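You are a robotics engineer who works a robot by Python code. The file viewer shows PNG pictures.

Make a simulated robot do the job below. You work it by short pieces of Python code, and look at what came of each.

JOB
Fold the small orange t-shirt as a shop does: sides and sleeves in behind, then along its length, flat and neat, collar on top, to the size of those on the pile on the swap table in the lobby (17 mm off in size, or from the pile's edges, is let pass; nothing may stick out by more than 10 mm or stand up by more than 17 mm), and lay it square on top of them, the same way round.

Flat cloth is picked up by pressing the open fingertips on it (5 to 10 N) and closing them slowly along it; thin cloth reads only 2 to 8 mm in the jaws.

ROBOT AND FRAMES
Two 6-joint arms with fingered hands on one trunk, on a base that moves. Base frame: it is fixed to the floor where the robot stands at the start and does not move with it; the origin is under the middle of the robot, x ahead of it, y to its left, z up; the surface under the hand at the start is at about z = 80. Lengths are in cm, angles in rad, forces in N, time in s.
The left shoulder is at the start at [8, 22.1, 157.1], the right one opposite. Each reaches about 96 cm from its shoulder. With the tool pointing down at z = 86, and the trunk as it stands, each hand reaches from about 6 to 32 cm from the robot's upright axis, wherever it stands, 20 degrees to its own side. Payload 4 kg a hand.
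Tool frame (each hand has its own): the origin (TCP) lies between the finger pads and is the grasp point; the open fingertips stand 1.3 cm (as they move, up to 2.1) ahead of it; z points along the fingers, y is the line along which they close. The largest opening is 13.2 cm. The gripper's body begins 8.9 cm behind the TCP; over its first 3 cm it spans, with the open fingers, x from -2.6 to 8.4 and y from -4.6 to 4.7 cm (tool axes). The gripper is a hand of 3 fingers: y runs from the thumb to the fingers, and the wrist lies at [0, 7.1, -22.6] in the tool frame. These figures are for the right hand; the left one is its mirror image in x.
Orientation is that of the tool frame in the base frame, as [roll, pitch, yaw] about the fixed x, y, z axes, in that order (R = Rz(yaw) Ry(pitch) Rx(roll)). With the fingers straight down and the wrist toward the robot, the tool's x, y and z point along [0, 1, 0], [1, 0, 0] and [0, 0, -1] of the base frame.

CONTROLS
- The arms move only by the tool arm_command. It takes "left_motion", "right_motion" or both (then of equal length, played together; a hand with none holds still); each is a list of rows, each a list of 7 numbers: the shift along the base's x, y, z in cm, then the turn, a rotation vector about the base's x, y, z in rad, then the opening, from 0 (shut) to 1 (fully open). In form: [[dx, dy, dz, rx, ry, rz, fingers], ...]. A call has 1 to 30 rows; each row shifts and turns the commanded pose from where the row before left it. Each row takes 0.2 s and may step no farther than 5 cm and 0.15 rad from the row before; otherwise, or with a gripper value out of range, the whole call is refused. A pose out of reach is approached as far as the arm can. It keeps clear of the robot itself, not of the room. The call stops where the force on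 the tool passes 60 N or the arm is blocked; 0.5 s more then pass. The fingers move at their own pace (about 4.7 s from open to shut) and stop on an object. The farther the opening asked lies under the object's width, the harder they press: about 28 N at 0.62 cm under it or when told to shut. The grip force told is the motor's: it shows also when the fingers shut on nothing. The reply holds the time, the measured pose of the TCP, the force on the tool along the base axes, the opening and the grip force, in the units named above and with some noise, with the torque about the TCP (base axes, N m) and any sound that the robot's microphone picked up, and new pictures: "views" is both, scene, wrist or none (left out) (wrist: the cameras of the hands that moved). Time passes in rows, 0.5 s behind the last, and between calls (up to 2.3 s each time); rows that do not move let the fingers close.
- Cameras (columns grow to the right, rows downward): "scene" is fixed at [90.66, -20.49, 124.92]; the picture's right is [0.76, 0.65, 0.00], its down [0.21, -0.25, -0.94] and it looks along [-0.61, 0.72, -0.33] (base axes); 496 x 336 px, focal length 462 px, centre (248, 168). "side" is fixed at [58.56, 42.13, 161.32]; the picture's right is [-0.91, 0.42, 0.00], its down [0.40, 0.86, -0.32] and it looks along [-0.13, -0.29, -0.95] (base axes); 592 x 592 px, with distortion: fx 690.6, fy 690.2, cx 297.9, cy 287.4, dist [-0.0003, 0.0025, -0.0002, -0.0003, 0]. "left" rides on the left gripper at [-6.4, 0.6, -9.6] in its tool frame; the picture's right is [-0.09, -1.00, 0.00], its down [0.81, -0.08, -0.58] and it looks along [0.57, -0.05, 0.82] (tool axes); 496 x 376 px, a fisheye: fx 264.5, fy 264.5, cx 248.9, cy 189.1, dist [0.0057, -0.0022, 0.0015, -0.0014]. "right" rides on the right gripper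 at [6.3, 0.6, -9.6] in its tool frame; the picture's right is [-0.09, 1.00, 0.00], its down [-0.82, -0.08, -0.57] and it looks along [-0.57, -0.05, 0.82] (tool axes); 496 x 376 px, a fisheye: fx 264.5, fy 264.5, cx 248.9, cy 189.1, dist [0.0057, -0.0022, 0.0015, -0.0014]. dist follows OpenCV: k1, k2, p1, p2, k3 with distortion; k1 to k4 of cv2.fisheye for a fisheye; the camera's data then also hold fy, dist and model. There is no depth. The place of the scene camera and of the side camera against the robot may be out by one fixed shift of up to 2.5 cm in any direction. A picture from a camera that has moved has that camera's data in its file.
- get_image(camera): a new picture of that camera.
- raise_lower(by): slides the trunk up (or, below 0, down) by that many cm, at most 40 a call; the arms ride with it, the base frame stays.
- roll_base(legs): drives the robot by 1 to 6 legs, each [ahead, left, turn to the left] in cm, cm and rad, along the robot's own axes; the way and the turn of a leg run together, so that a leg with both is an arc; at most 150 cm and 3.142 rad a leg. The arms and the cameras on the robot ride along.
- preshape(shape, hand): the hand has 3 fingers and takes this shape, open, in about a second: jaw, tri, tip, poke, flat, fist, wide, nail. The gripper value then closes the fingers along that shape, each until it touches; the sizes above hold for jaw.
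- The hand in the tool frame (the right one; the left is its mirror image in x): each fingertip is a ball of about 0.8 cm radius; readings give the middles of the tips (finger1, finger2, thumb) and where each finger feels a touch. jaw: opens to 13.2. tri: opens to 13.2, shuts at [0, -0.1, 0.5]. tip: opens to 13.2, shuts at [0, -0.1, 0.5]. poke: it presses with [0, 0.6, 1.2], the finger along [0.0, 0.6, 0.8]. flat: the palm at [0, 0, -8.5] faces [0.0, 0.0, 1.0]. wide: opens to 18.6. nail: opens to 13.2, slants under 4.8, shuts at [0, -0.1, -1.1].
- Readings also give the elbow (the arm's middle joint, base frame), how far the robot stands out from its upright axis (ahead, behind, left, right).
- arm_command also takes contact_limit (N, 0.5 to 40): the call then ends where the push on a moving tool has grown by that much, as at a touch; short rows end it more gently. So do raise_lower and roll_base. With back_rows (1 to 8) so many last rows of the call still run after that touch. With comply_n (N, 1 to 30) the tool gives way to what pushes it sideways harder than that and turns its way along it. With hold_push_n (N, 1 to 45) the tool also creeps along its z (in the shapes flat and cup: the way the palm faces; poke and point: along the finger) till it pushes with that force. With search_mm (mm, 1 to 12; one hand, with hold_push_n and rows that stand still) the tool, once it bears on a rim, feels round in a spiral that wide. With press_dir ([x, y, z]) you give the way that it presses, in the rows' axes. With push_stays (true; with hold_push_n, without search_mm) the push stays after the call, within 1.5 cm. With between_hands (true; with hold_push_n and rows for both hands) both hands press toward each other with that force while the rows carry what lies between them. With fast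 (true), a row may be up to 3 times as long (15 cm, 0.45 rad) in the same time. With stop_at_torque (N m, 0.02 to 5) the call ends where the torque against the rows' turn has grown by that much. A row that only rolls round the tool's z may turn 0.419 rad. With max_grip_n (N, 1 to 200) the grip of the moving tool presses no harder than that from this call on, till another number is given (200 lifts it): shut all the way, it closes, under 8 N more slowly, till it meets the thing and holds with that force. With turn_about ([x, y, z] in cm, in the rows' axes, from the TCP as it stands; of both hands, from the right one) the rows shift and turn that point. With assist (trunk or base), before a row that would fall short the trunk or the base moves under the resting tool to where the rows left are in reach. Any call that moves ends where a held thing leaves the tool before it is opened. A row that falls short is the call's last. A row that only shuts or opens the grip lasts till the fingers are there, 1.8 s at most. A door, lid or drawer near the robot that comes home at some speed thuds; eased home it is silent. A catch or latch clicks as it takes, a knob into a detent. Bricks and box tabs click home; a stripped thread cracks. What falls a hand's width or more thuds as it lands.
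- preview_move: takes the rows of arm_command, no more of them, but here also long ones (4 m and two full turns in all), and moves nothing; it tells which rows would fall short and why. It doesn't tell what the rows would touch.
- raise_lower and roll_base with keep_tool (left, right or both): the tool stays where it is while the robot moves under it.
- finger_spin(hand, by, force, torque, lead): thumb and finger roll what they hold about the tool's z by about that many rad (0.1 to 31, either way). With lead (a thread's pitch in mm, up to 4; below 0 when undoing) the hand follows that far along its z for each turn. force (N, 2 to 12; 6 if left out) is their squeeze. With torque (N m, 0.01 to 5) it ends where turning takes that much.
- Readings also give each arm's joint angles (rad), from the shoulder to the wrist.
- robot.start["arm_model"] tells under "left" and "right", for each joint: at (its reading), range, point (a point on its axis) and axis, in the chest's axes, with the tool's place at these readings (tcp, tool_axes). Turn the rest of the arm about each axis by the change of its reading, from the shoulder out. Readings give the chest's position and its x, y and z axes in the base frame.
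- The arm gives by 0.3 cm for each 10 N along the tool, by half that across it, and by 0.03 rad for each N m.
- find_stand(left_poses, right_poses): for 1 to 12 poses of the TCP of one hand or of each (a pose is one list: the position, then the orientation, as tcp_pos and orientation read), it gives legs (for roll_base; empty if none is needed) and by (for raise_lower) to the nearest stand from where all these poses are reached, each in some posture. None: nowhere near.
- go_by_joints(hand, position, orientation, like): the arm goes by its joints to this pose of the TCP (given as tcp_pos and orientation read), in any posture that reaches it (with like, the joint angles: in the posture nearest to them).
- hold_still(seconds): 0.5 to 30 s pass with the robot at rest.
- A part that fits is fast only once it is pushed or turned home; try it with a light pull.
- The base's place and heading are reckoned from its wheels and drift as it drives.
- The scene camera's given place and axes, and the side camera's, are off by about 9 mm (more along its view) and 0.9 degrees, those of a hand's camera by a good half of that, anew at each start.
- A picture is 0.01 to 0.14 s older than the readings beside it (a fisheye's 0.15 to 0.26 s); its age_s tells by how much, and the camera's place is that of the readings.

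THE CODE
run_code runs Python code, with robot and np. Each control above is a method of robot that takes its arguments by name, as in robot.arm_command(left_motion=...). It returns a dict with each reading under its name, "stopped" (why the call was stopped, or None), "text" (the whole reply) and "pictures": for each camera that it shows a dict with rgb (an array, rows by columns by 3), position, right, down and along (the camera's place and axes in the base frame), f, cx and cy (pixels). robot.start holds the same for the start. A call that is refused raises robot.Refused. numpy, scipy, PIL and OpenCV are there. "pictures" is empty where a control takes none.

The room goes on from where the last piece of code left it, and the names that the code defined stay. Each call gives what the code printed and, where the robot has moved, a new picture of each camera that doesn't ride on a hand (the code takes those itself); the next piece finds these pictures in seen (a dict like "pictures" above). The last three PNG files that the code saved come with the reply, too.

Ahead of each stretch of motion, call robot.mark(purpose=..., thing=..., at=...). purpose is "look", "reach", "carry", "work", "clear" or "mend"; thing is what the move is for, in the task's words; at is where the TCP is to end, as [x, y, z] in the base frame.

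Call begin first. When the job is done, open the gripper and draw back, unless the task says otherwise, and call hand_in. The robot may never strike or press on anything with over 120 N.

Request:
begin()

```text
The code runs in /workdir/runs/start0.
time: 0.0
left_tcp_pos: [72.84, 22.2, 103.98]
left_orientation: [2.642, 0.002, 1.57]
left_ft_force: [0.0, 0.0, 0.0]
left_wrist_torque: [0.0, 0.0, 0.0]
left_finger_gap: 13.19
left_grip_force: 0.1
left_shape: jaw
left_fingertips: [[-1.19, 7.38, 0.5], [1.21, 7.47, 0.54], [0.01, -7.55, 0.39]]
left_joint angles: [0.0, 0.641, 0.0, 0.99, 0.0, -1.824, 0.0]
left_elbow: [33.4, 22.1, 129.2]
right_tcp_pos: [55.79, 10.35, 102.82]
right_orientation: [-3.14, 0.002, 1.571]
right_ft_force: [0.0, 0.0, 0.0]
right_wrist_torque: [0.0, 0.0, 0.0]
right_finger_gap: 13.19
right_grip_force: 0.1
right_shape: jaw
right_fingertips: [[1.23, 7.36, 0.47], [-1.13, 7.39, 0.49], [-0.01, -7.49, 0.45]]
right_joint angles: [-0.536, 0.822, 0.0, 0.602, 0.372, -2.021, 0.595]
right_elbow: [33.8, -6.7, 134.3]
trunk travel left (down, up): [-82.3, 1.7]
robot x, y, heading: [0.22, 0.16, 0.005]
stands out: [81.0, 29.0, 29.0, 32.0]
chest position: [0.56, 0.15, 157.04]
chest axes: [[1.0, 0.0, -0.0035], [0.0, 1.0, -0.0009], [0.0035, 0.0009, 1.0]]
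at 0 s; pictures: scene, side
```

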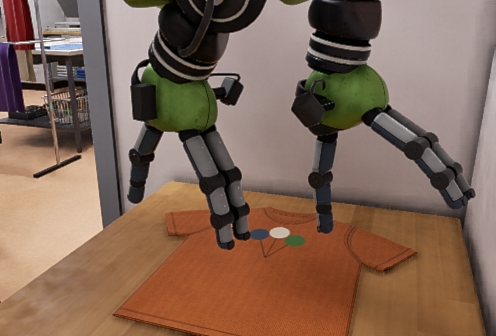

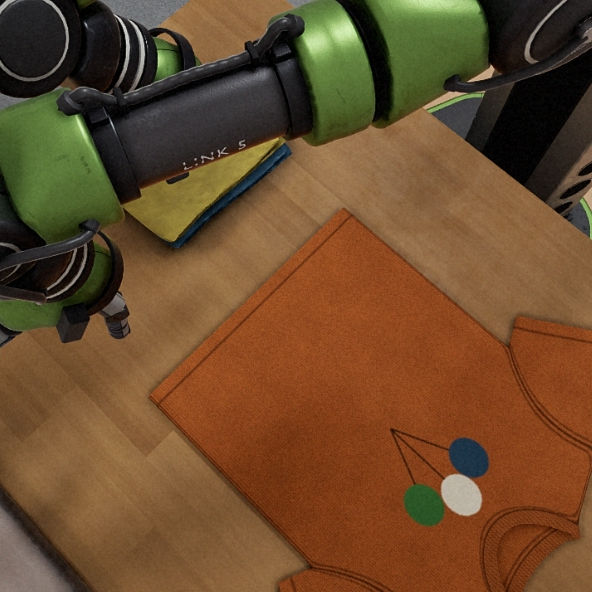

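```python
from PIL import Image
import cv2, json
print(robot.start.keys())
print(robot.start['arm_model'])
P={}
for c in ['scene','side','left','right']:
    r=robot.get_image(camera=c)
    p=r['pictures'][c]; P[c]=p
    print(c,{k:v for k,v in p.items() if k!='rgb'})
def sv(p,name,s=2):
    Image.fromarray(p['rgb']).resize((p['rgb'].shape[1]*s,p['rgb'].shape[0]*s),Image.LANCZOS).save(name)
sv(P['side'],'side0.png');sv(P['left'],'left0.png');sv(P['right'],'right0.png')
```

```text
dict_keys(['stopped', 'text', 'time', 'left_tcp_pos', 'left_orientation', 'left_ft_force', 'left_wrist_torque', 'left_finger_gap', 'left_grip_force', 'left_shape', 'left_fingertips', 'left_joint angles', 'left_elbow', 'right_tcp_pos', 'right_orientation', 'right_ft_force', 'right_wrist_torque', 'right_finger_gap', 'right_grip_force', 'right_shape', 'right_fingertips', 'right_joint angles', 'right_elbow', 'trunk travel left (down, up)', 'robot x, y, heading', 'stands out', 'chest position', 'chest axes', 'pictures', 'arm_model'])
{'left': {'at': [0.00035, 0.64001, 0.0, 0.98908, 0.0, -1.82457, -0.00017], 'range': [[-1.8675, 1.8675], [-1.15192, 2.16421], [0.0, 0.0], [0.03491, 2.56563], [-2.86234, 2.86234], [-2.00713, 2.00713], [-3.00197, 3.00197]], 'point': [[7.41, 21.92, 10.42], [7.44, 21.93, 0.06], [14.2, 21.94, -8.94], [32.98, 21.97, -27.66], [44.14, 21.97, -30.77], [67.35, 21.98, -29.33], [66.02, 21.98, -36.21]], 'axis': [[-0.0035, -0.0009, 1.0], [0.0003, -1.0, -0.0009], [0.0, 0.0, 0.0], [0.0003, -1.0, -0.0009], [-0.9981, -0.0002, -0.0618], [0.0003, -1.0, -0.0009], [0.1909, -0.0008, 0.9816]], 'slides': [False, False, False, False, False, False, False], 'tcp': [72.1, 22.0, -52.49], 'tool_axes': [[-0.0001, 1.0, 0.0009], [0.8747, -0.0003, 0.4848], [0.4848, 0.0008, -0.8747]]}, 'right': {'at': [-0.53582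, 0.8224, 0.0, 0.60284, 0.37245, -2.02092, 0.59533], 'range': [[-1.8675, 1.8675], [-1.15192, 2.16421], [0.0, 0.0], [0.03491, 2.56563], [-2.86234, 2.86234], [-2.00713, 2.00713], [-3.00197, 3.00197]], 'point': [[7.41, -22.24, 10.38], [7.44, -22.23, 0.02], [14.56, -18.02, -7.61], [33.37, -6.86, -22.61], [42.23, -1.61, -27.92], [62.03, 10.14, -31.21], [57.55, 10.14, -36.59]], 'axis': [[0.0035, 0.0009, -1.0], [0.5105, -0.8599, 0.001], [0.0, 0.0, 0.0], [0.5105, -0.8599, 0.001], [0.8513, 0.5052, -0.1416], [0.4314, -0.8275, -0.3593], [-0.6393, 0.0006, -0.7689]], 'slides': [False, False, False, False, False, False, False], 'tcp': [55.06, 10.16, -53.8], 'tool_axes': [[-0.0002, 1.0, 0.0009], [1.0, 0.0001, 0.0045], [0.0045, 0.0009, -1.0]]}}
scene {'position': array([ 90.66, -20.49, 124.92]), 'right': array([0.7595, 0.6506, 0.    ]), 'down': array([ 0.2138, -0.2496, -0.9444]), 'along': array([-0.6144,  0.7173, -0.3287]), 'f': 461.6, 'cx': 248.0, 'cy': 168.0, 'age_s': 0.084}
side {'position': array([ 58.56,  42.13, 161.32]), 'right': array([-0.9081,  0.4188,  0.    ]), 'down': array([ 0.3969,  0.8605, -0.3193]), 'along': array([-0.1337, -0.29  , -0.9476]), 'f': 690.6, 'cx': 297.9, 'cy': 287.4, 'fy': 690.2, 'dist': array([-0.0003,  0.0025, -0.0002, -0.0003,  0.    ]), 'model': 'radial', 'age_s': 0.124}
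left {'position': array([ 68.7 ,  15.69, 112.72]), 'right': array([-0.8749, -0.0938, -0.4752]), 'down': array([-0.3412,  0.8157,  0.4672]), 'along': array([ 0.3438,  0.5709, -0.7456]), 'f': 264.5, 'cx': 248.9, 'cy': 189.1, 'fy': 264.5, 'dist': array([ 0.0057, -0.0022,  0.0015, -0.0014]), 'model': 'fisheye', 'age_s': 0.21}
right {'position': array([ 56.36,  16.72, 112.38]), 'right': array([ 0.9957, -0.0927, -0.0034]), 'down': array([-0.0737, -0.8133,  0.5772]), 'along': array([-0.0561, -0.5745, -0.8166]), 'f': 264.5, 'cx': 248.9, 'cy': 189.1, 'fy': 264.5, 'dist': array([ 0.0057, -0.0022,  0.0015, -0.0014]), 'model': 'fisheye', 'age_s': 0.229}
at 0 s; pictures: side0.png, left0.png, right0.png
```

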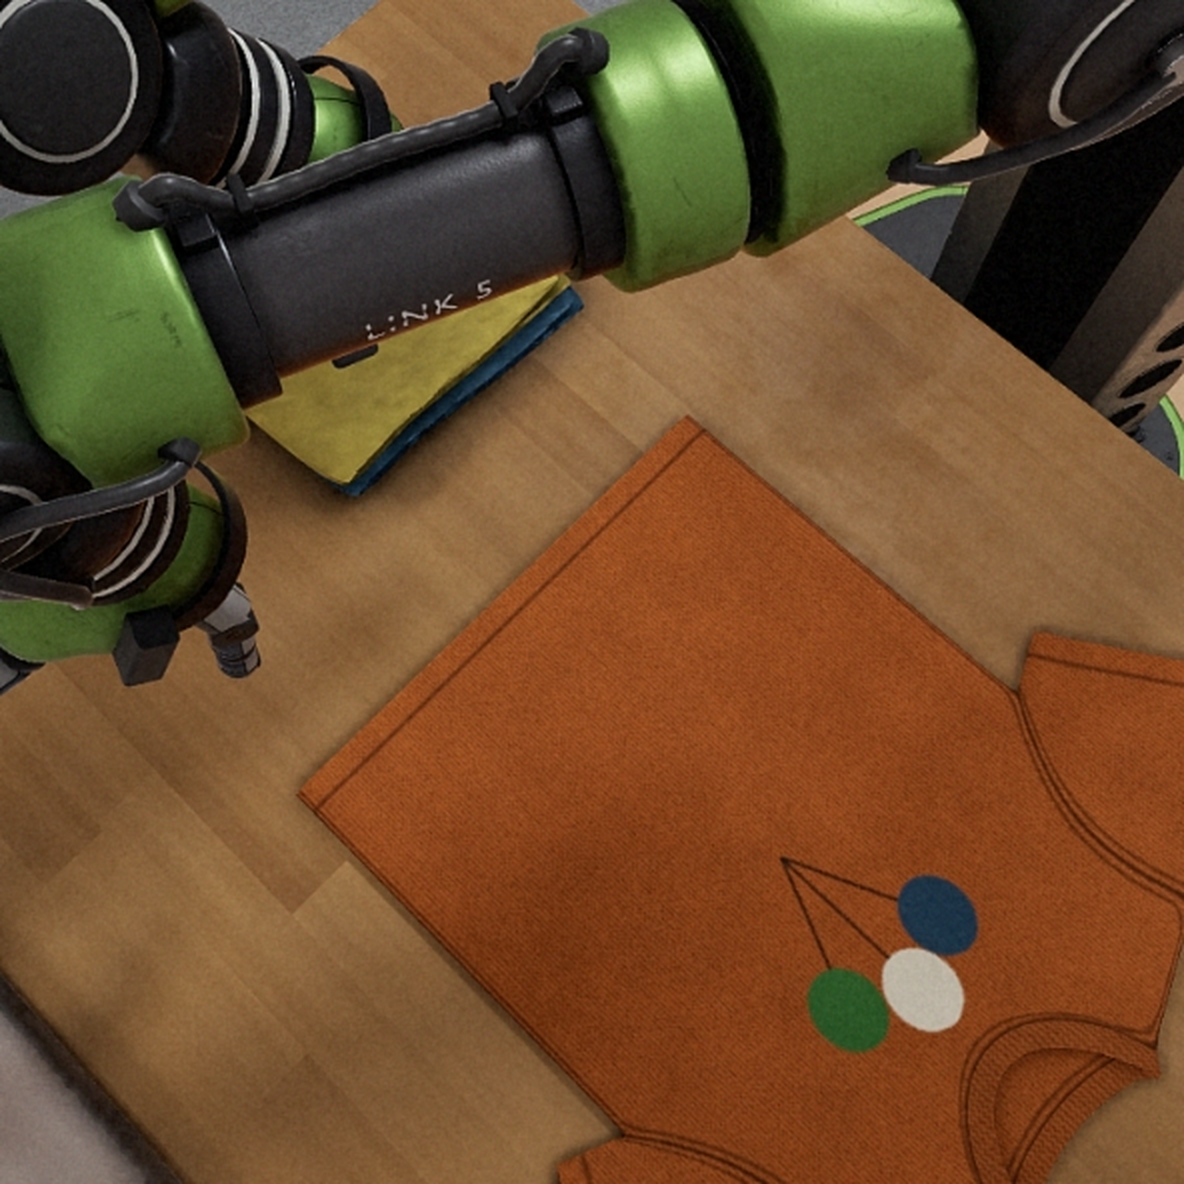

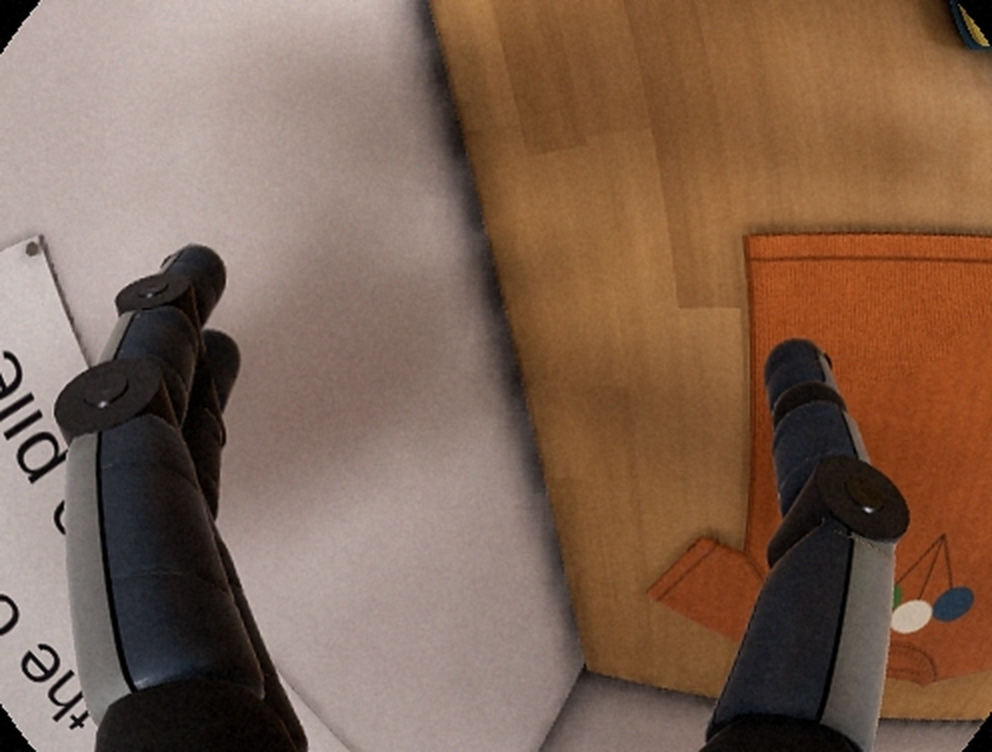

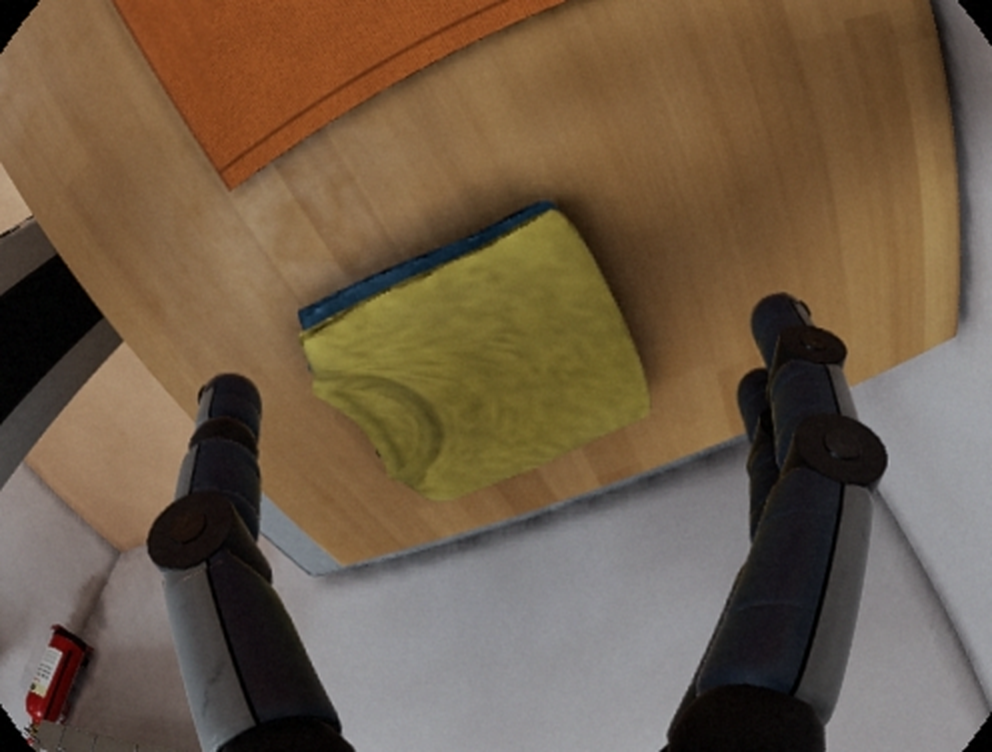

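```python
from PIL import ImageDraw
from scipy.spatial.transform import Rotation as Rot
def proj(p,X):
    X=np.asarray(X,float); d=X-p['position']
    x=d@p['right']; y=d@p['down']; z=d@p['along']
    fx=p['f']; fy=p.get('fy',fx)
    if p.get('model')=='fisheye':
        r=np.hypot(x,y); th=np.arctan2(r,z); k=p['dist']
        td=th*(1+k[0]*th**2+k[1]*th**4+k[2]*th**6+k[3]*th**8)
        s=td/np.maximum(r,1e-9)
        return np.stack([p['cx']+fx*x*s,p['cy']+fy*y*s],-1)
    zz=np.where(z>1e-3,z,1e-3)
    a=x/zz;b=y/zz
    if p.get('model')=='radial':
        k1,k2,p1,p2,k3=p['dist']; r2=a*a+b*b; f=1+k1*r2+k2*r2**2+k3*r2**3
        a,b=a*f+2*p1*a*b+p2*(r2+2*a*a), b*f+p1*(r2+2*b*b)+2*p2*a*b
    return np.stack([p['cx']+fx*a,p['cy']+fy*b],-1)
def ray(p,uv):
    u,v=uv; fx=p['f']; fy=p.get('fy',fx)
    a=(u-p['cx'])/fx; b=(v-p['cy'])/fy
    if p.get('model')=='fisheye':
        td=np.hypot(a,b); k=p['dist']; th=td
        for _ in range(10): th=td/(1+k[0]*th**2+k[1]*th**4+k[2]*th**6+k[3]*th**8)
        s=np.sin(th)/max(td,1e-9); d=a*s*p['right']+b*s*p['down']+np.cos(th)*p['along']
    else:
        d=a*p['right']+b*p['down']+p['along']
    return d/np.linalg.norm(d)
def hit(p,uv,z=80):
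    d=ray(p,uv); return p['position']+d*(z-p['position'][2])/d[2]
def ortho(p,z=80,xr=(15,95),yr=(-35,75),s=10,grid=5,name=None):
    # picture: up = +x, left = +y
    xs=np.arange(xr[1],xr[0],-1/s); ys=np.arange(yr[1],yr[0],-1/s)
    Y,X=np.meshgrid(ys,xs); G=np.stack([X,Y,np.full_like(X,z)],-1)
    uv=proj(p,G).astype(np.float32)
    im=cv2.remap(p['rgb'],uv[...,0],uv[...,1],cv2.INTER_CUBIC)
    if not grid: return im
    I=Image.fromarray(im); D=ImageDraw.Draw(I,'RGBA')
    for x in range(int(np.ceil(xr[0]/grid)*grid),int(xr[1])+1,grid):
        v=(xr[1]-x)*s; D.line([(0,v),(I.width,v)],fill=(255,255,255,60)); D.text((2,v),str(x),fill=(255,255,0,255))
    for y in range(int(np.ceil(yr[0]/grid)*grid),int(yr[1])+1,grid):
        u=(yr[1]-y)*s; D.line([(u,0),(u,I.height)],fill=(255,255,255,60)); D.text((u+2,2),str(y),fill=(255,255,0,255))
    if name: I.save(name)
    return I
ortho(P['side'],name='o_side.png'); ortho(P['right'],name='o_right.png'); ortho(P['scene'],name='o_scene.png')
```

```text
at 0 s; pictures: o_side.png, o_right.png, o_scene.png
```

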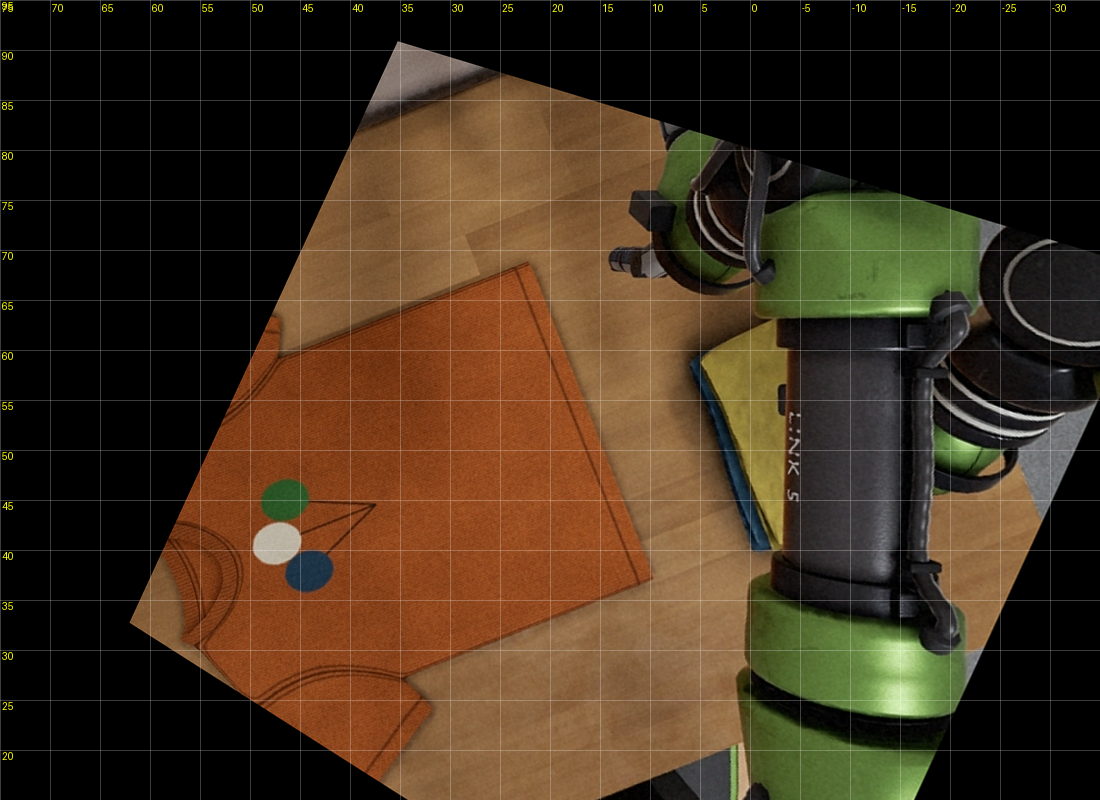

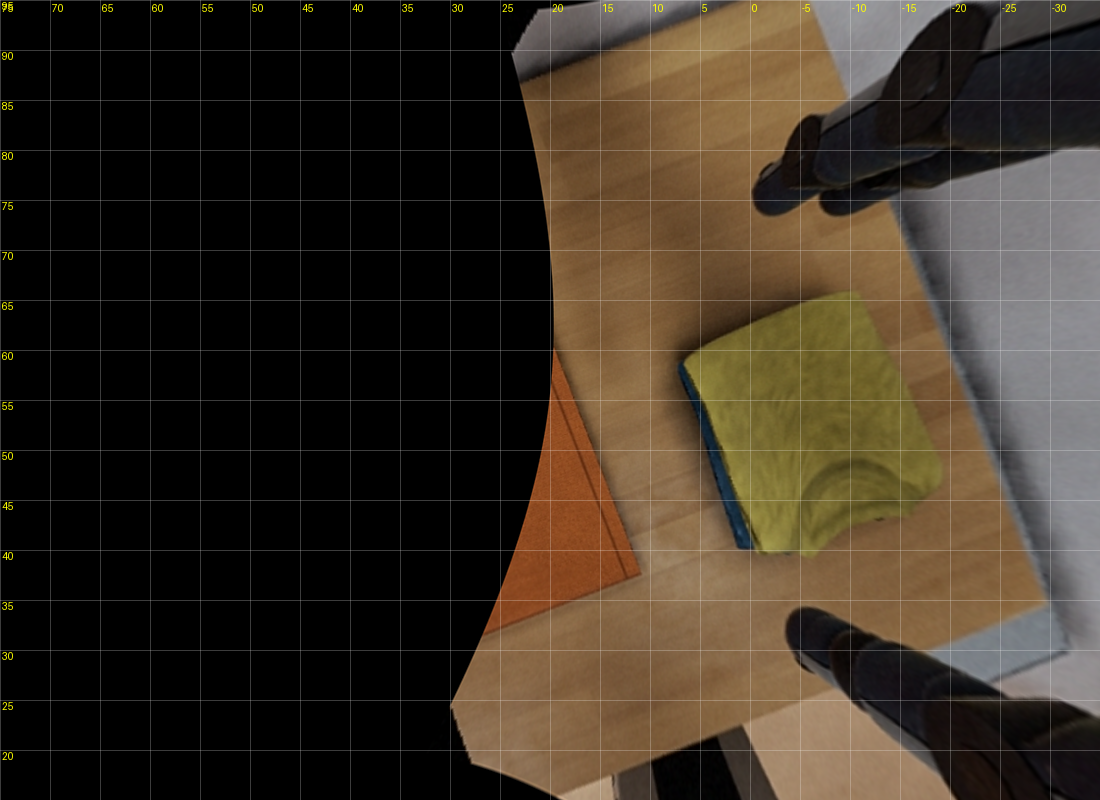

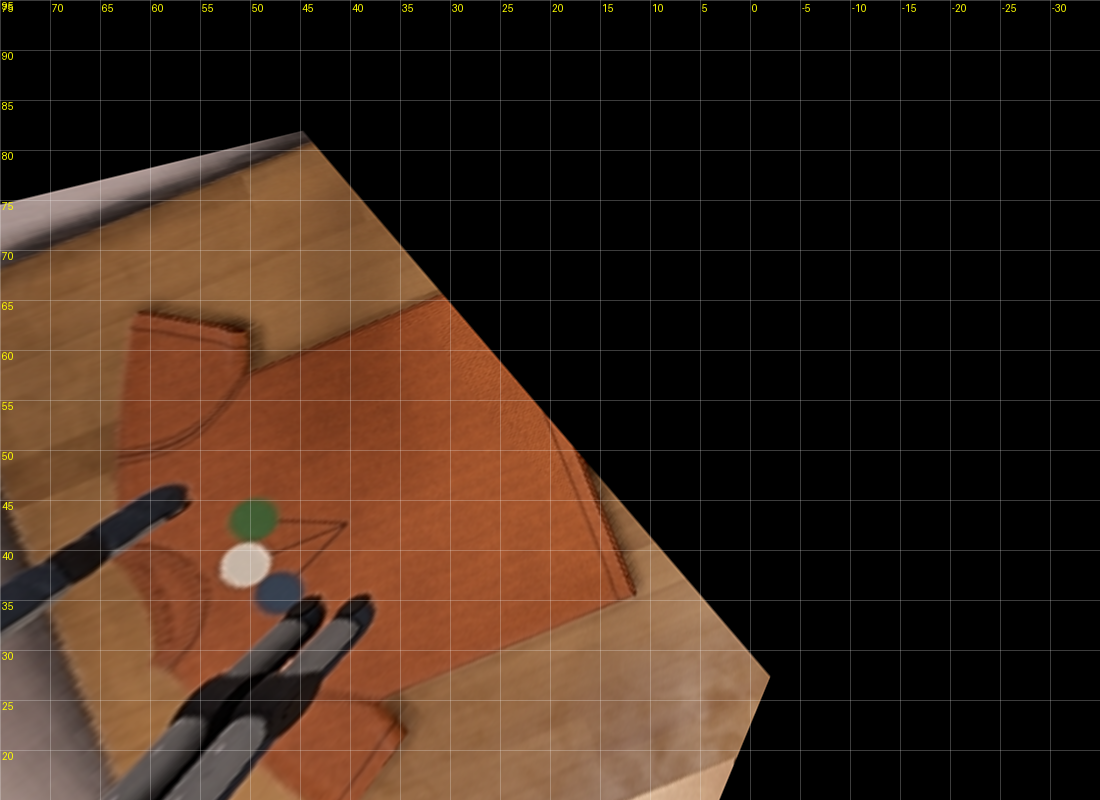

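```python
def crop(p,box,s,name):
    im=Image.fromarray(p['rgb']).crop(box); im=im.resize((im.width*s,im.height*s),Image.BICUBIC); im.save(name); return im
def avg(cam,n=6):
    ps=[robot.get_image(camera=cam)['pictures'][cam] for _ in range(n)]
    p=dict(ps[0]); p['rgb']=np.clip(np.mean([q['rgb'].astype(float) for q in ps],0),0,255).astype(np.uint8)
    for k in ['position','right','down','along']: p[k]=np.mean([q[k] for q in ps],0)
    return p
P0={c:avg(c) for c in ['scene','side','left','right']}
crop(P0['right'],(130,80,350,270),5,'a.png')
crop(P0['scene'],(90,170,440,336),3,'b.png')
crop(P0['side'],(110,120,310,260),5,'c.png')
print(robot.get_image(camera='side')['text'])
```

```text
taken
at 0 s; pictures: a.png, b.png, c.png
```

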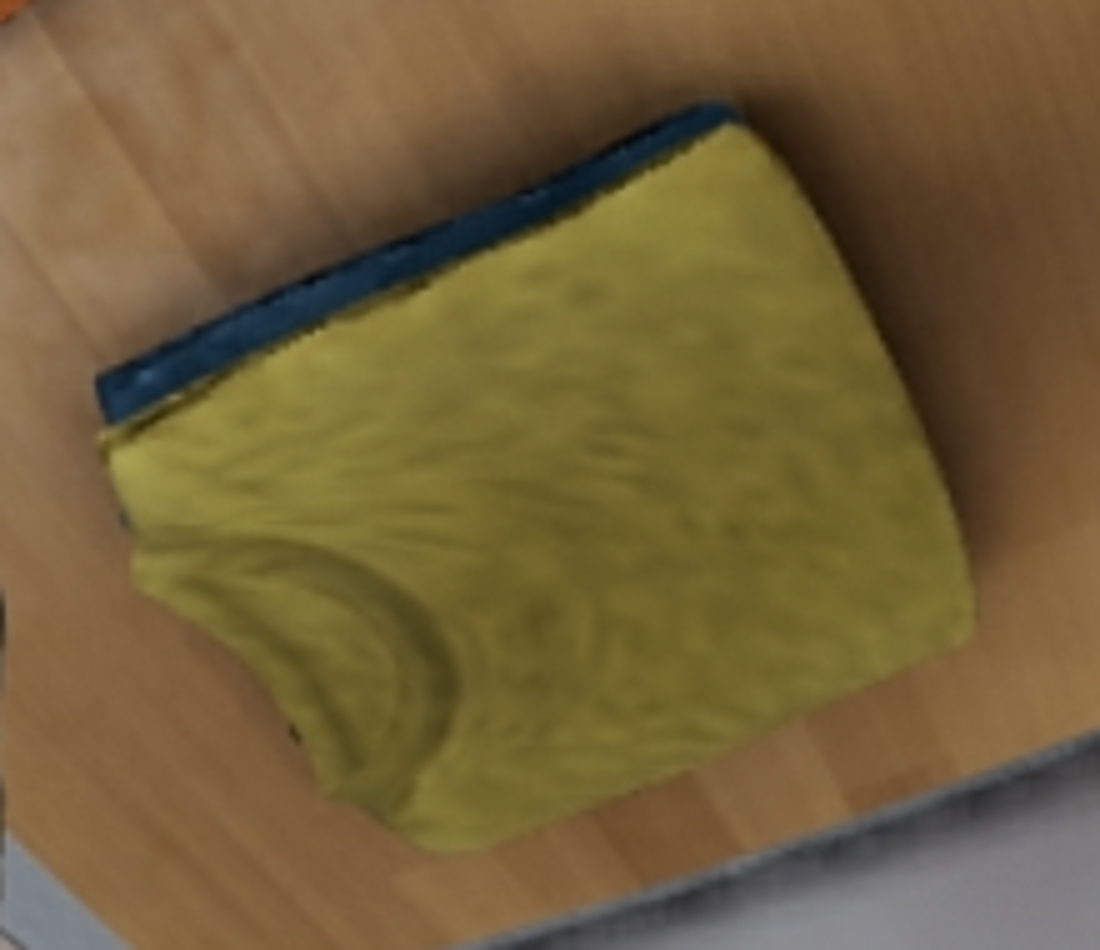

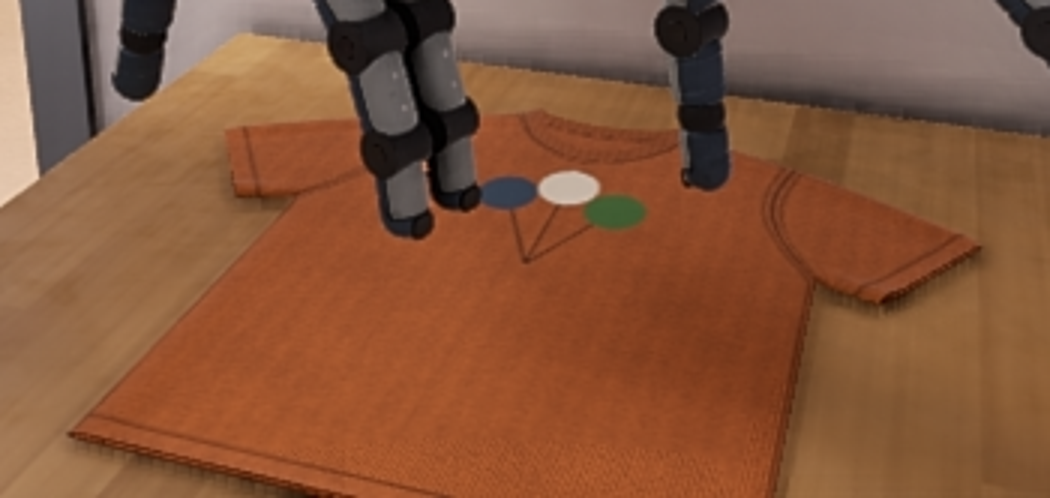

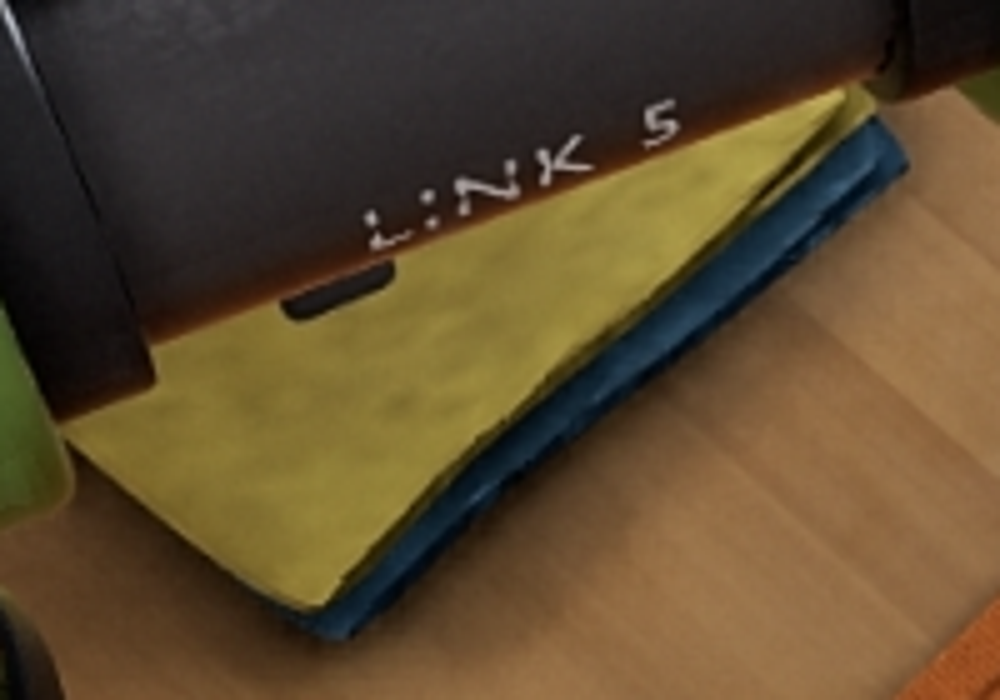

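```python
def Rm(o): return Rot.from_euler('xyz',o).as_matrix()
def tips(r,h):
    R=Rm(r[h+'_orientation']); return np.array(r[h+'_tcp_pos'])+np.array(r[h+'_fingertips'])@R.T
S0=robot.start
def overlay(p,pts,name,s=2,box=None,rad=None):
    im=Image.fromarray(p['rgb']); 
    if box is None: box=(0,0,im.width,im.height)
    im=im.crop(box); im=im.resize((im.width*s,im.height*s),Image.BICUBIC); D=ImageDraw.Draw(im)
    for X in pts:
        u,v=proj(p,X); u=(u+0.5-box[0])*s; v=(v+0.5-box[1])*s
        rr=3 if rad is None else rad*p['f']/np.linalg.norm(X-p['position'])*s
        D.ellipse([u-rr,v-rr,u+rr,v+rr],outline=(255,0,0))
    if name: im.save(name)
    return im
T=np.vstack([tips(S0,'left'),tips(S0,'right')]); print(T.round(2))
overlay(P0['scene'],T,'a.png',3,(100,130,496,336),0.8)
a=overlay(P0['left'],T[:3],None,2,None,0.8); b=overlay(P0['right'],T[3:],None,2,None,0.8)
W=Image.new('RGB',(992,900)); W.paste(a.crop((0,150,992,600)),(0,0)); W.paste(b.crop((0,150,992,600)),(0,450)); W.save('b.png')
overlay(P0['side'],T,'c.png',4,(0,220,220,440),0.8)
```

```text
[[ 79.56  21.01 107.08]
 [ 79.66  23.41 107.08]
 [ 66.4   22.21 100.02]
 [ 63.15  11.58 102.34]
 [ 63.18   9.22 102.32]
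 [ 48.3   10.34 102.38]]
at 0 s; pictures: a.png, b.png, c.png
```

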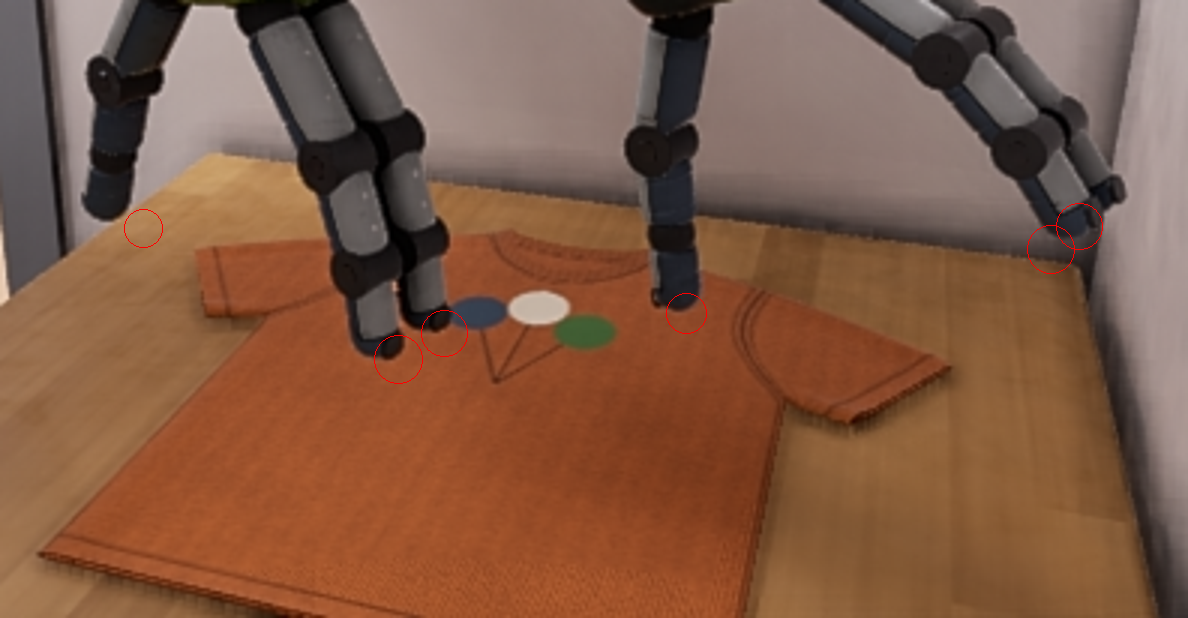

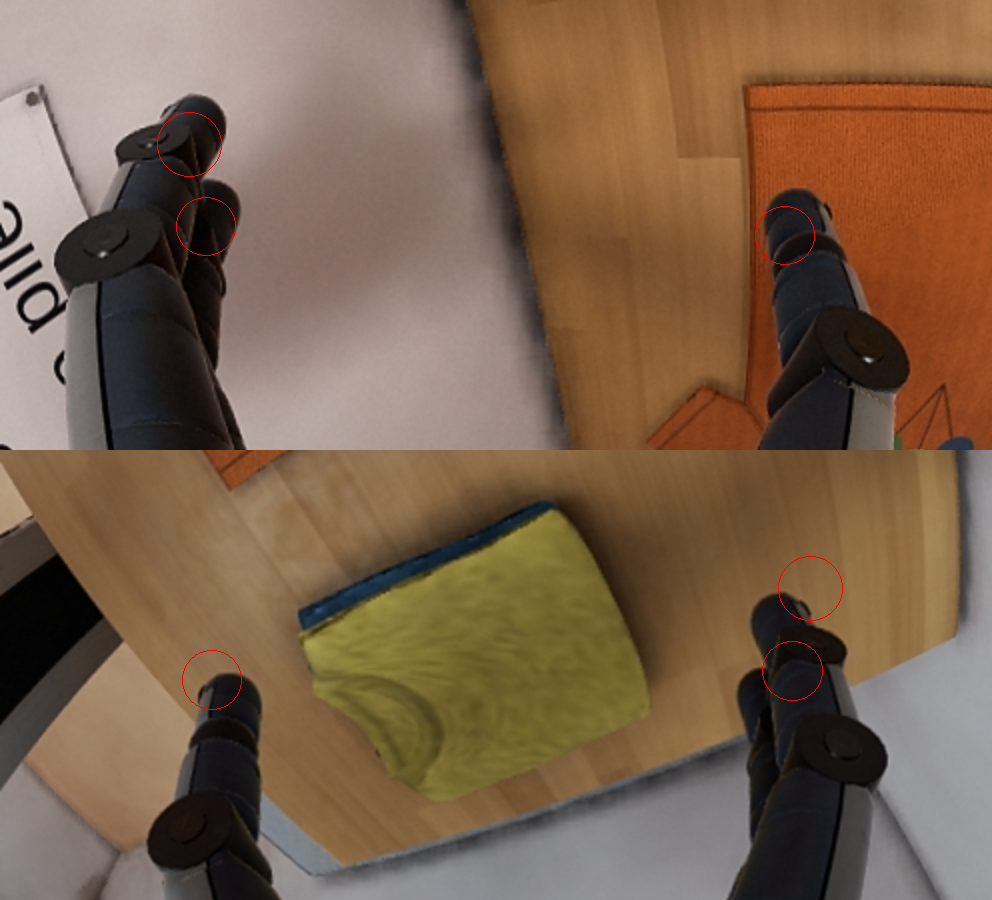

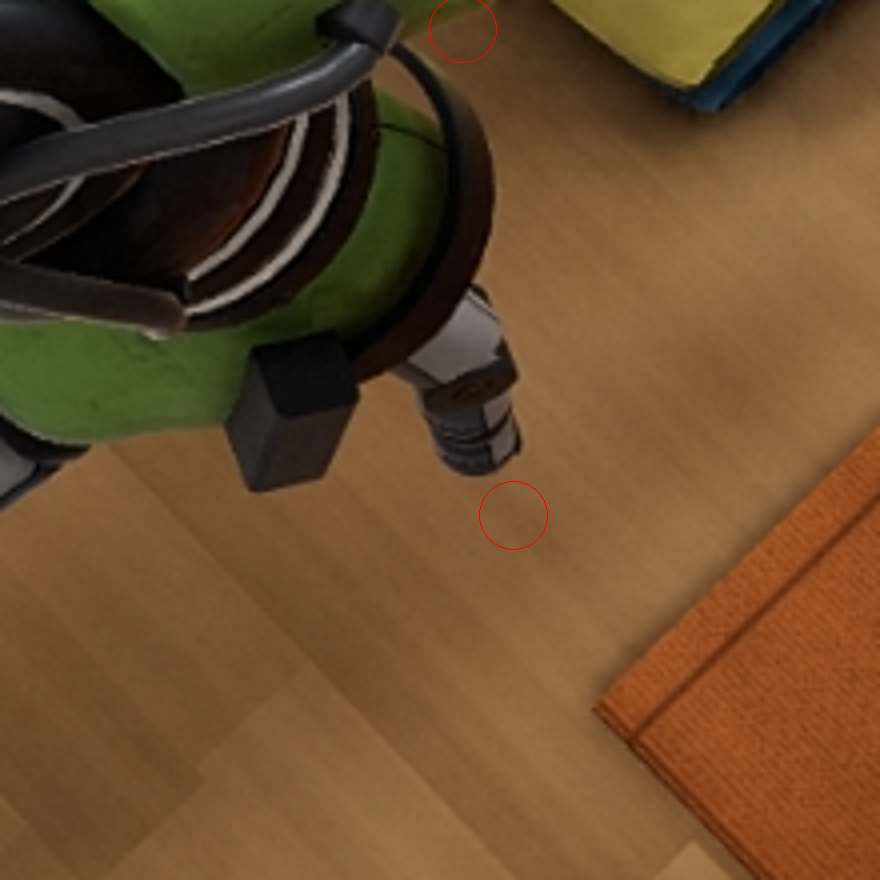

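```python
def zooms(items,name,h=12,s=10,cols=5):
    n=len(items); w=(2*h+1)*s
    W=Image.new('RGB',(cols*(w+4),((n+cols-1)//cols)*(w+4)))
    for i,(p,uv,lab) in enumerate(items):
        M=np.array([[1/s,0,uv[0]-(w/2-0.5)/s],[0,1/s,uv[1]-(w/2-0.5)/s]])
        im=cv2.warpAffine(p['rgb'],M,(w,w),flags=cv2.INTER_CUBIC|cv2.WARP_INVERSE_MAP)
        im=Image.fromarray(im); D=ImageDraw.Draw(im); c=w/2
        for a,b in [(4,14),(-14,-4)]:
            D.line([(c+a,c),(c+b,c)],fill=(0,255,255)); D.line([(c,c+a),(c,c+b)],fill=(0,255,255))
        D.text((2,2),f"{lab} {uv[0]:.1f},{uv[1]:.1f}",fill=(255,255,255))
        W.paste(im,((i%cols)*(w+4),(i//cols)*(w+4)))
    W.save(name)
obs={
 'hemN':{'side':(344,207.5),'scene':(112.3,314.2),'right':(114.5,94.5)},
 'hemF':{'side':(148.5,397),'left':(371.5,117.5)},
 'knot':{'side':(390.5,429),'scene':(264.7,256.8),'left':(472,267)},
 'white':{'side':(461,494.5),'scene':(279.2,232.2),'left':(455,308)},
 'blue':{'side':(468.5,457),'left':(476,301.7)},
 'green':{'side':(423.5,504.3),'scene':(294.4,240.2)},
 'slvF_lo':{'scene':(382.5,270.5),'left':(351,267.5)},
 'slvF_hi':{'scene':(416.5,252.2),'left':(323,296)},
 'slvN_lo':{'side':(516.5,315.5),'scene':(168,235.3)},
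 'pitF':{'side':(310,566),'scene':(360.5,263.5)},
 'pitN':{'side':(508,346),'scene':(189,234)},
 'colN':{'side':(579,537),'scene':(270,206.5),'left':(467,340)},
 'tabFL':{'scene':(459,218),'left':(292.5,334)},
}
zooms([(P0[c],uv,k+' '+c) for k,d in obs.items() for c,uv in d.items()],'a.png',h=10,s=9,cols=6)
```

```text
at 0 s; pictures: a.png
```

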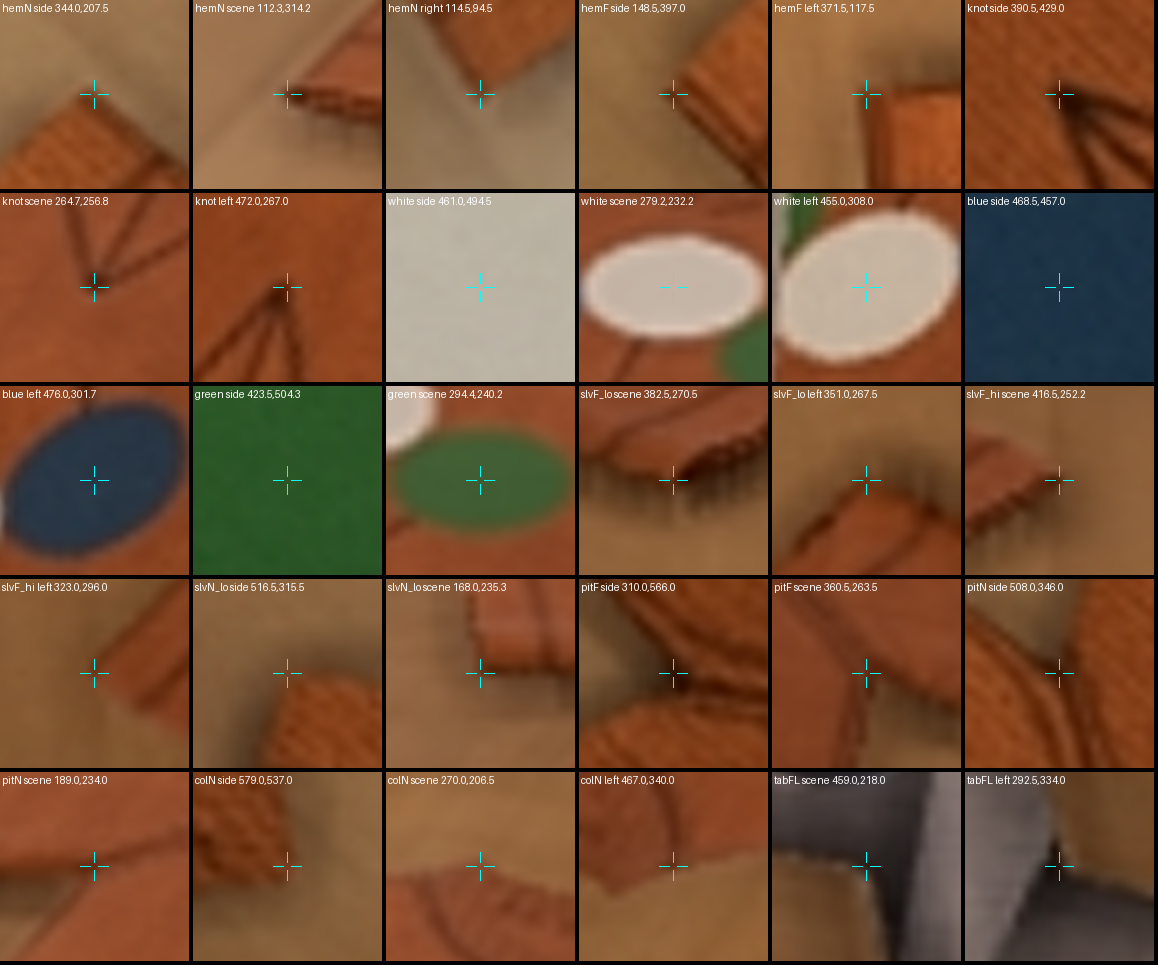

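```python
from scipy.optimize import least_squares
CAMS=['scene','side','left','right']
def corr(p,c6):
    q=dict(p); A=np.stack([p['right'],p['down'],p['along']],1)
    q['position']=p['position']+A@c6[:3]
    B=A@Rot.from_rotvec(c6[3:]).as_matrix()
    q['right'],q['down'],q['along']=B[:,0],B[:,1],B[:,2]; return q
def centroid(p,uv,tol=35):
    im=p['rgb'].astype(float); c=im[int(uv[1]),int(uv[0])]
    m=(np.linalg.norm(im-c,axis=2)<tol).astype(np.uint8); n,l,st,ce=cv2.connectedComponentsWithStats(m)
    return tuple(ce[l[int(uv[1]),int(uv[0])]])
for k in ['white','blue','green']: obs[k]['side']=centroid(P0['side'],obs[k]['side'],60 if k!='white' else 70); print(obs[k])
obs['hemN']={'side':(343.8,207.8),'scene':(112.3,314.2),'right':(114.5,94.5)}
obs['hemF']={'side':(148.5,397),'left':(371.2,117.8)}
obs['knot']={'side':(391.2,429.8),'scene':(264.7,256.8),'left':(471.2,267.8)}
obs['slvF_lo']={'scene':(382.5,270.5),'left':(351,268)}
obs['slvF_hi']={'scene':(416.2,252.2),'left':(323,296)}
obs['slvN_lo']={'side':(516.2,315.5),'scene':(167.3,235.3)}
obs['pitF']={'side':(310,567),'scene':(360.5,264)}
obs['colN']={'side':(580,538.5),'scene':(270.5,206.5),'left':(460.5,343.3)}
obs['tabFL']={'scene':(459.5,218.5),'left':(292.5,334)}
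known=[('scene',P0['scene'],T[5],(134.5,195.2)),('scene',P0['scene'],T[4],(224.2,240.5)),('scene',P0['scene'],T[3],(240.2,232.2)),
('scene',P0['scene'],T[2],(325.2,225.5)),('scene',P0['scene'],T[0],(457.5,200.8)),('scene',P0['scene'],T[1],(466.8,191.8)),
('left',P0['left'],T[0],(96.5,137.5)),('left',P0['left'],T[1],(105,179)),('left',P0['left'],T[2],(397.5,184)),
('right',P0['right'],T[3],(391,160.5)),('right',P0['right'],T[4],(382.5,198)),('right',P0['right'],T[5],(114.5,201)),
('side',P0['side'],T[2],(118.25,329.5))]
names=list(obs)
def res(x):
    C={c:x[6*i:6*i+6] for i,c in enumerate(CAMS)}; zt=x[24]; sh=x[25:28]; X=x[28:].reshape(-1,3); r=[]
    for c in CAMS:
        p=P0[c]; A=np.stack([p['right'],p['down'],p['along']],1)
        if c in('scene','side'): r+=list((A@C[c][:3]-sh)/0.6)+list(C[c][3:]/0.01)
        else: r+=list(C[c][:3]/0.4)+list(C[c][3:]/0.007)
    r+=list(sh/1.4)+[(zt-80)/1.0]
    for c,p,Xk,uv in known: r+=list((proj(corr(p,C[c]),Xk)-uv)/1.5)
    for k,Xk in zip(names,X):
        for c,uv in obs[k].items(): r+=list((proj(corr(P0[c],C[c]),Xk)-uv)/0.6)
        r.append((Xk[2]-zt-(0 if k.startswith('tab') else 0.4))/0.15)
    return np.array(r)
x0=np.concatenate([np.zeros(24),[80],np.zeros(3)]+[hit(P0[list(obs[k])[0]],list(obs[k].values())[0]) for k in names])
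sol=least_squares(res,x0); x=sol.x
print('cost',sol.cost,len(sol.fun),'zt',x[24],'shift',x[25:28])
CC={c:x[6*i:6*i+6] for i,c in enumerate(CAMS)}
for c in CAMS: print(c,CC[c].round(3))
FX=dict(zip(names,x[28:].reshape(-1,3)))
for k in names: print(k,FX[k].round(2))
for c,p,Xk,uv in known: print(c,(proj(corr(p,CC[c]),Xk)-uv).round(1))
cov=np.linalg.inv(sol.jac.T@sol.jac); print('sd zt',cov[24,24]**.5)
```

```text
{'side': (np.float64(460.96492595479344), np.float64(494.4746687451286)), 'scene': (279.2, 232.2), 'left': (455, 308)}
{'side': (np.float64(468.38517915309444), np.float64(457.3428338762215)), 'left': (476, 301.7)}
{'side': (np.float64(423.71312083024463), np.float64(504.6389918458117)), 'scene': (294.4, 240.2)}
cost 20.513944524337344 127 zt 80.31659304171404 shift [-0.92404144  1.57317005 -1.97382886]
scene [-1.700e-02  1.353e+00  2.918e+00  1.000e-03  1.600e-02  1.000e-03]
side [ 1.163e+00  1.918e+00  1.541e+00  1.000e-03 -1.000e-02  4.000e-03]
left [-0.219  0.382  0.148 -0.002  0.001 -0.004]
right [ 8.60e-02 -6.46e-01 -1.13e+00  2.00e-03  4.00e-03 -1.00e-03]
hemN [38.04 12.17 80.58]
hemF [68.71 24.11 80.67]
knot [45.24 39.07 80.79]
white [41.57 48.43 80.76]
blue [38.9  45.33 80.74]
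green [45.73 47.67 80.74]
slvF_lo [63.26 48.34 80.74]
slvF_hi [65.23 58.38 80.69]
slvN_lo [25.74 33.39 80.72]
pitF [59.51 48.16 80.68]
pitN [28.58 36.25 80.82]
colN [32.28 57.7  80.66]
tabFL [66.8  79.11 80.34]
scene [-0.3  1.2]
scene [0.1 0.4]
scene [ 0.5 -0.5]
scene [0.5 0.1]
scene [-1.3 -0.5]
scene [-1.1  0.7]
left [ 0.2 -0.6]
left [-0.8  0. ]
left [-1.   1.1]
right [ 0.3 -0.2]
right [ 0.6 -0.5]
right [-1.3  0.3]
side [-0.4  0.3]
sd zt 0.24515482003277436
at 0 s; pictures: none, as the robot has not moved
```

```python
d=FX['hemF']-FX['hemN']; TH=np.arctan2(d[1],d[0]); print('angle',TH,np.degrees(TH),'hem width',np.linalg.norm(d[:2]))
RT=Rot.from_euler('z',TH).as_matrix()
def B(u,v=None,z=None):
    X=np.asarray(u,float) if v is None else np.array([u,v,z],float); return X@RT.T
def Tt(X): return np.asarray(X,float)@RT
def cp(cam,p): return corr(p,CC[cam])
def orthoT(p,z=80.7,ur=(10,95),vr=(-45,60),s=10,grid=5,name=None,marks=(),lines=()):
    us=ur[1]-(np.arange(int((ur[1]-ur[0])*s))+.5)/s; vs=vr[1]-(np.arange(int((vr[1]-vr[0])*s))+.5)/s
    V,U=np.meshgrid(vs,us); G=np.stack([U,V,np.full_like(U,z)],-1)@RT.T
    uv=proj(p,G).astype(np.float32)
    im=cv2.remap(p['rgb'],uv[...,0],uv[...,1],cv2.INTER_CUBIC)
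    if not grid: return im
    I=Image.fromarray(im); D=ImageDraw.Draw(I,'RGBA')
    for x in np.arange(np.ceil(ur[0]/grid)*grid,ur[1]+.01,grid):
        v=(ur[1]-x)*s; D.line([(0,v),(I.width,v)],fill=(255,255,255,50)); D.text((2,v),f'{x:g}',fill=(255,255,0,255))
    for y in np.arange(np.ceil(vr[0]/grid)*grid,vr[1]+.01,grid):
        u=(vr[1]-y)*s; D.line([(u,0),(u,I.height)],fill=(255,255,255,50)); D.text((u+2,2),f'{y:g}',fill=(255,255,0,255))
    f=lambda m:((vr[1]-m[1])*s,(ur[1]-m[0])*s)
    for m in marks:
        a,b=f(m); D.ellipse([a-3,b-3,a+3,b+3],outline=(0,255,255,255))
    for L in lines: D.line([f(m) for m in L],fill=(0,255,255,200))
    if name: I.save(name)
    return I
for k in names: print(k,Tt(FX[k]).round(2))
orthoT(cp('side',P0['side']),name='a.png'); orthoT(cp('scene',P0['scene']),name='b.png'); orthoT(cp('right',P0['right']),z=80.3,name='c.png')
```

```text
angle 0.3712835820817675 21.272982255784353 hem width 32.90972736615649
hemN [39.86 -2.46 80.58]
hemF [72.77 -2.46 80.67]
knot [56.33 20.   80.79]
white [56.31 30.05 80.76]
blue [52.69 28.13 80.74]
green [59.91 27.83 80.74]
slvF_lo [76.49 22.09 80.74]
slvF_hi [81.97 30.74 80.69]
slvN_lo [36.1  21.77 80.72]
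pitF [72.93 23.29 80.68]
pitN [39.78 23.41 80.82]
colN [51.01 42.06 80.66]
tabFL [90.95 49.48 80.34]
at 0 s; pictures: a.png, b.png, c.png
```

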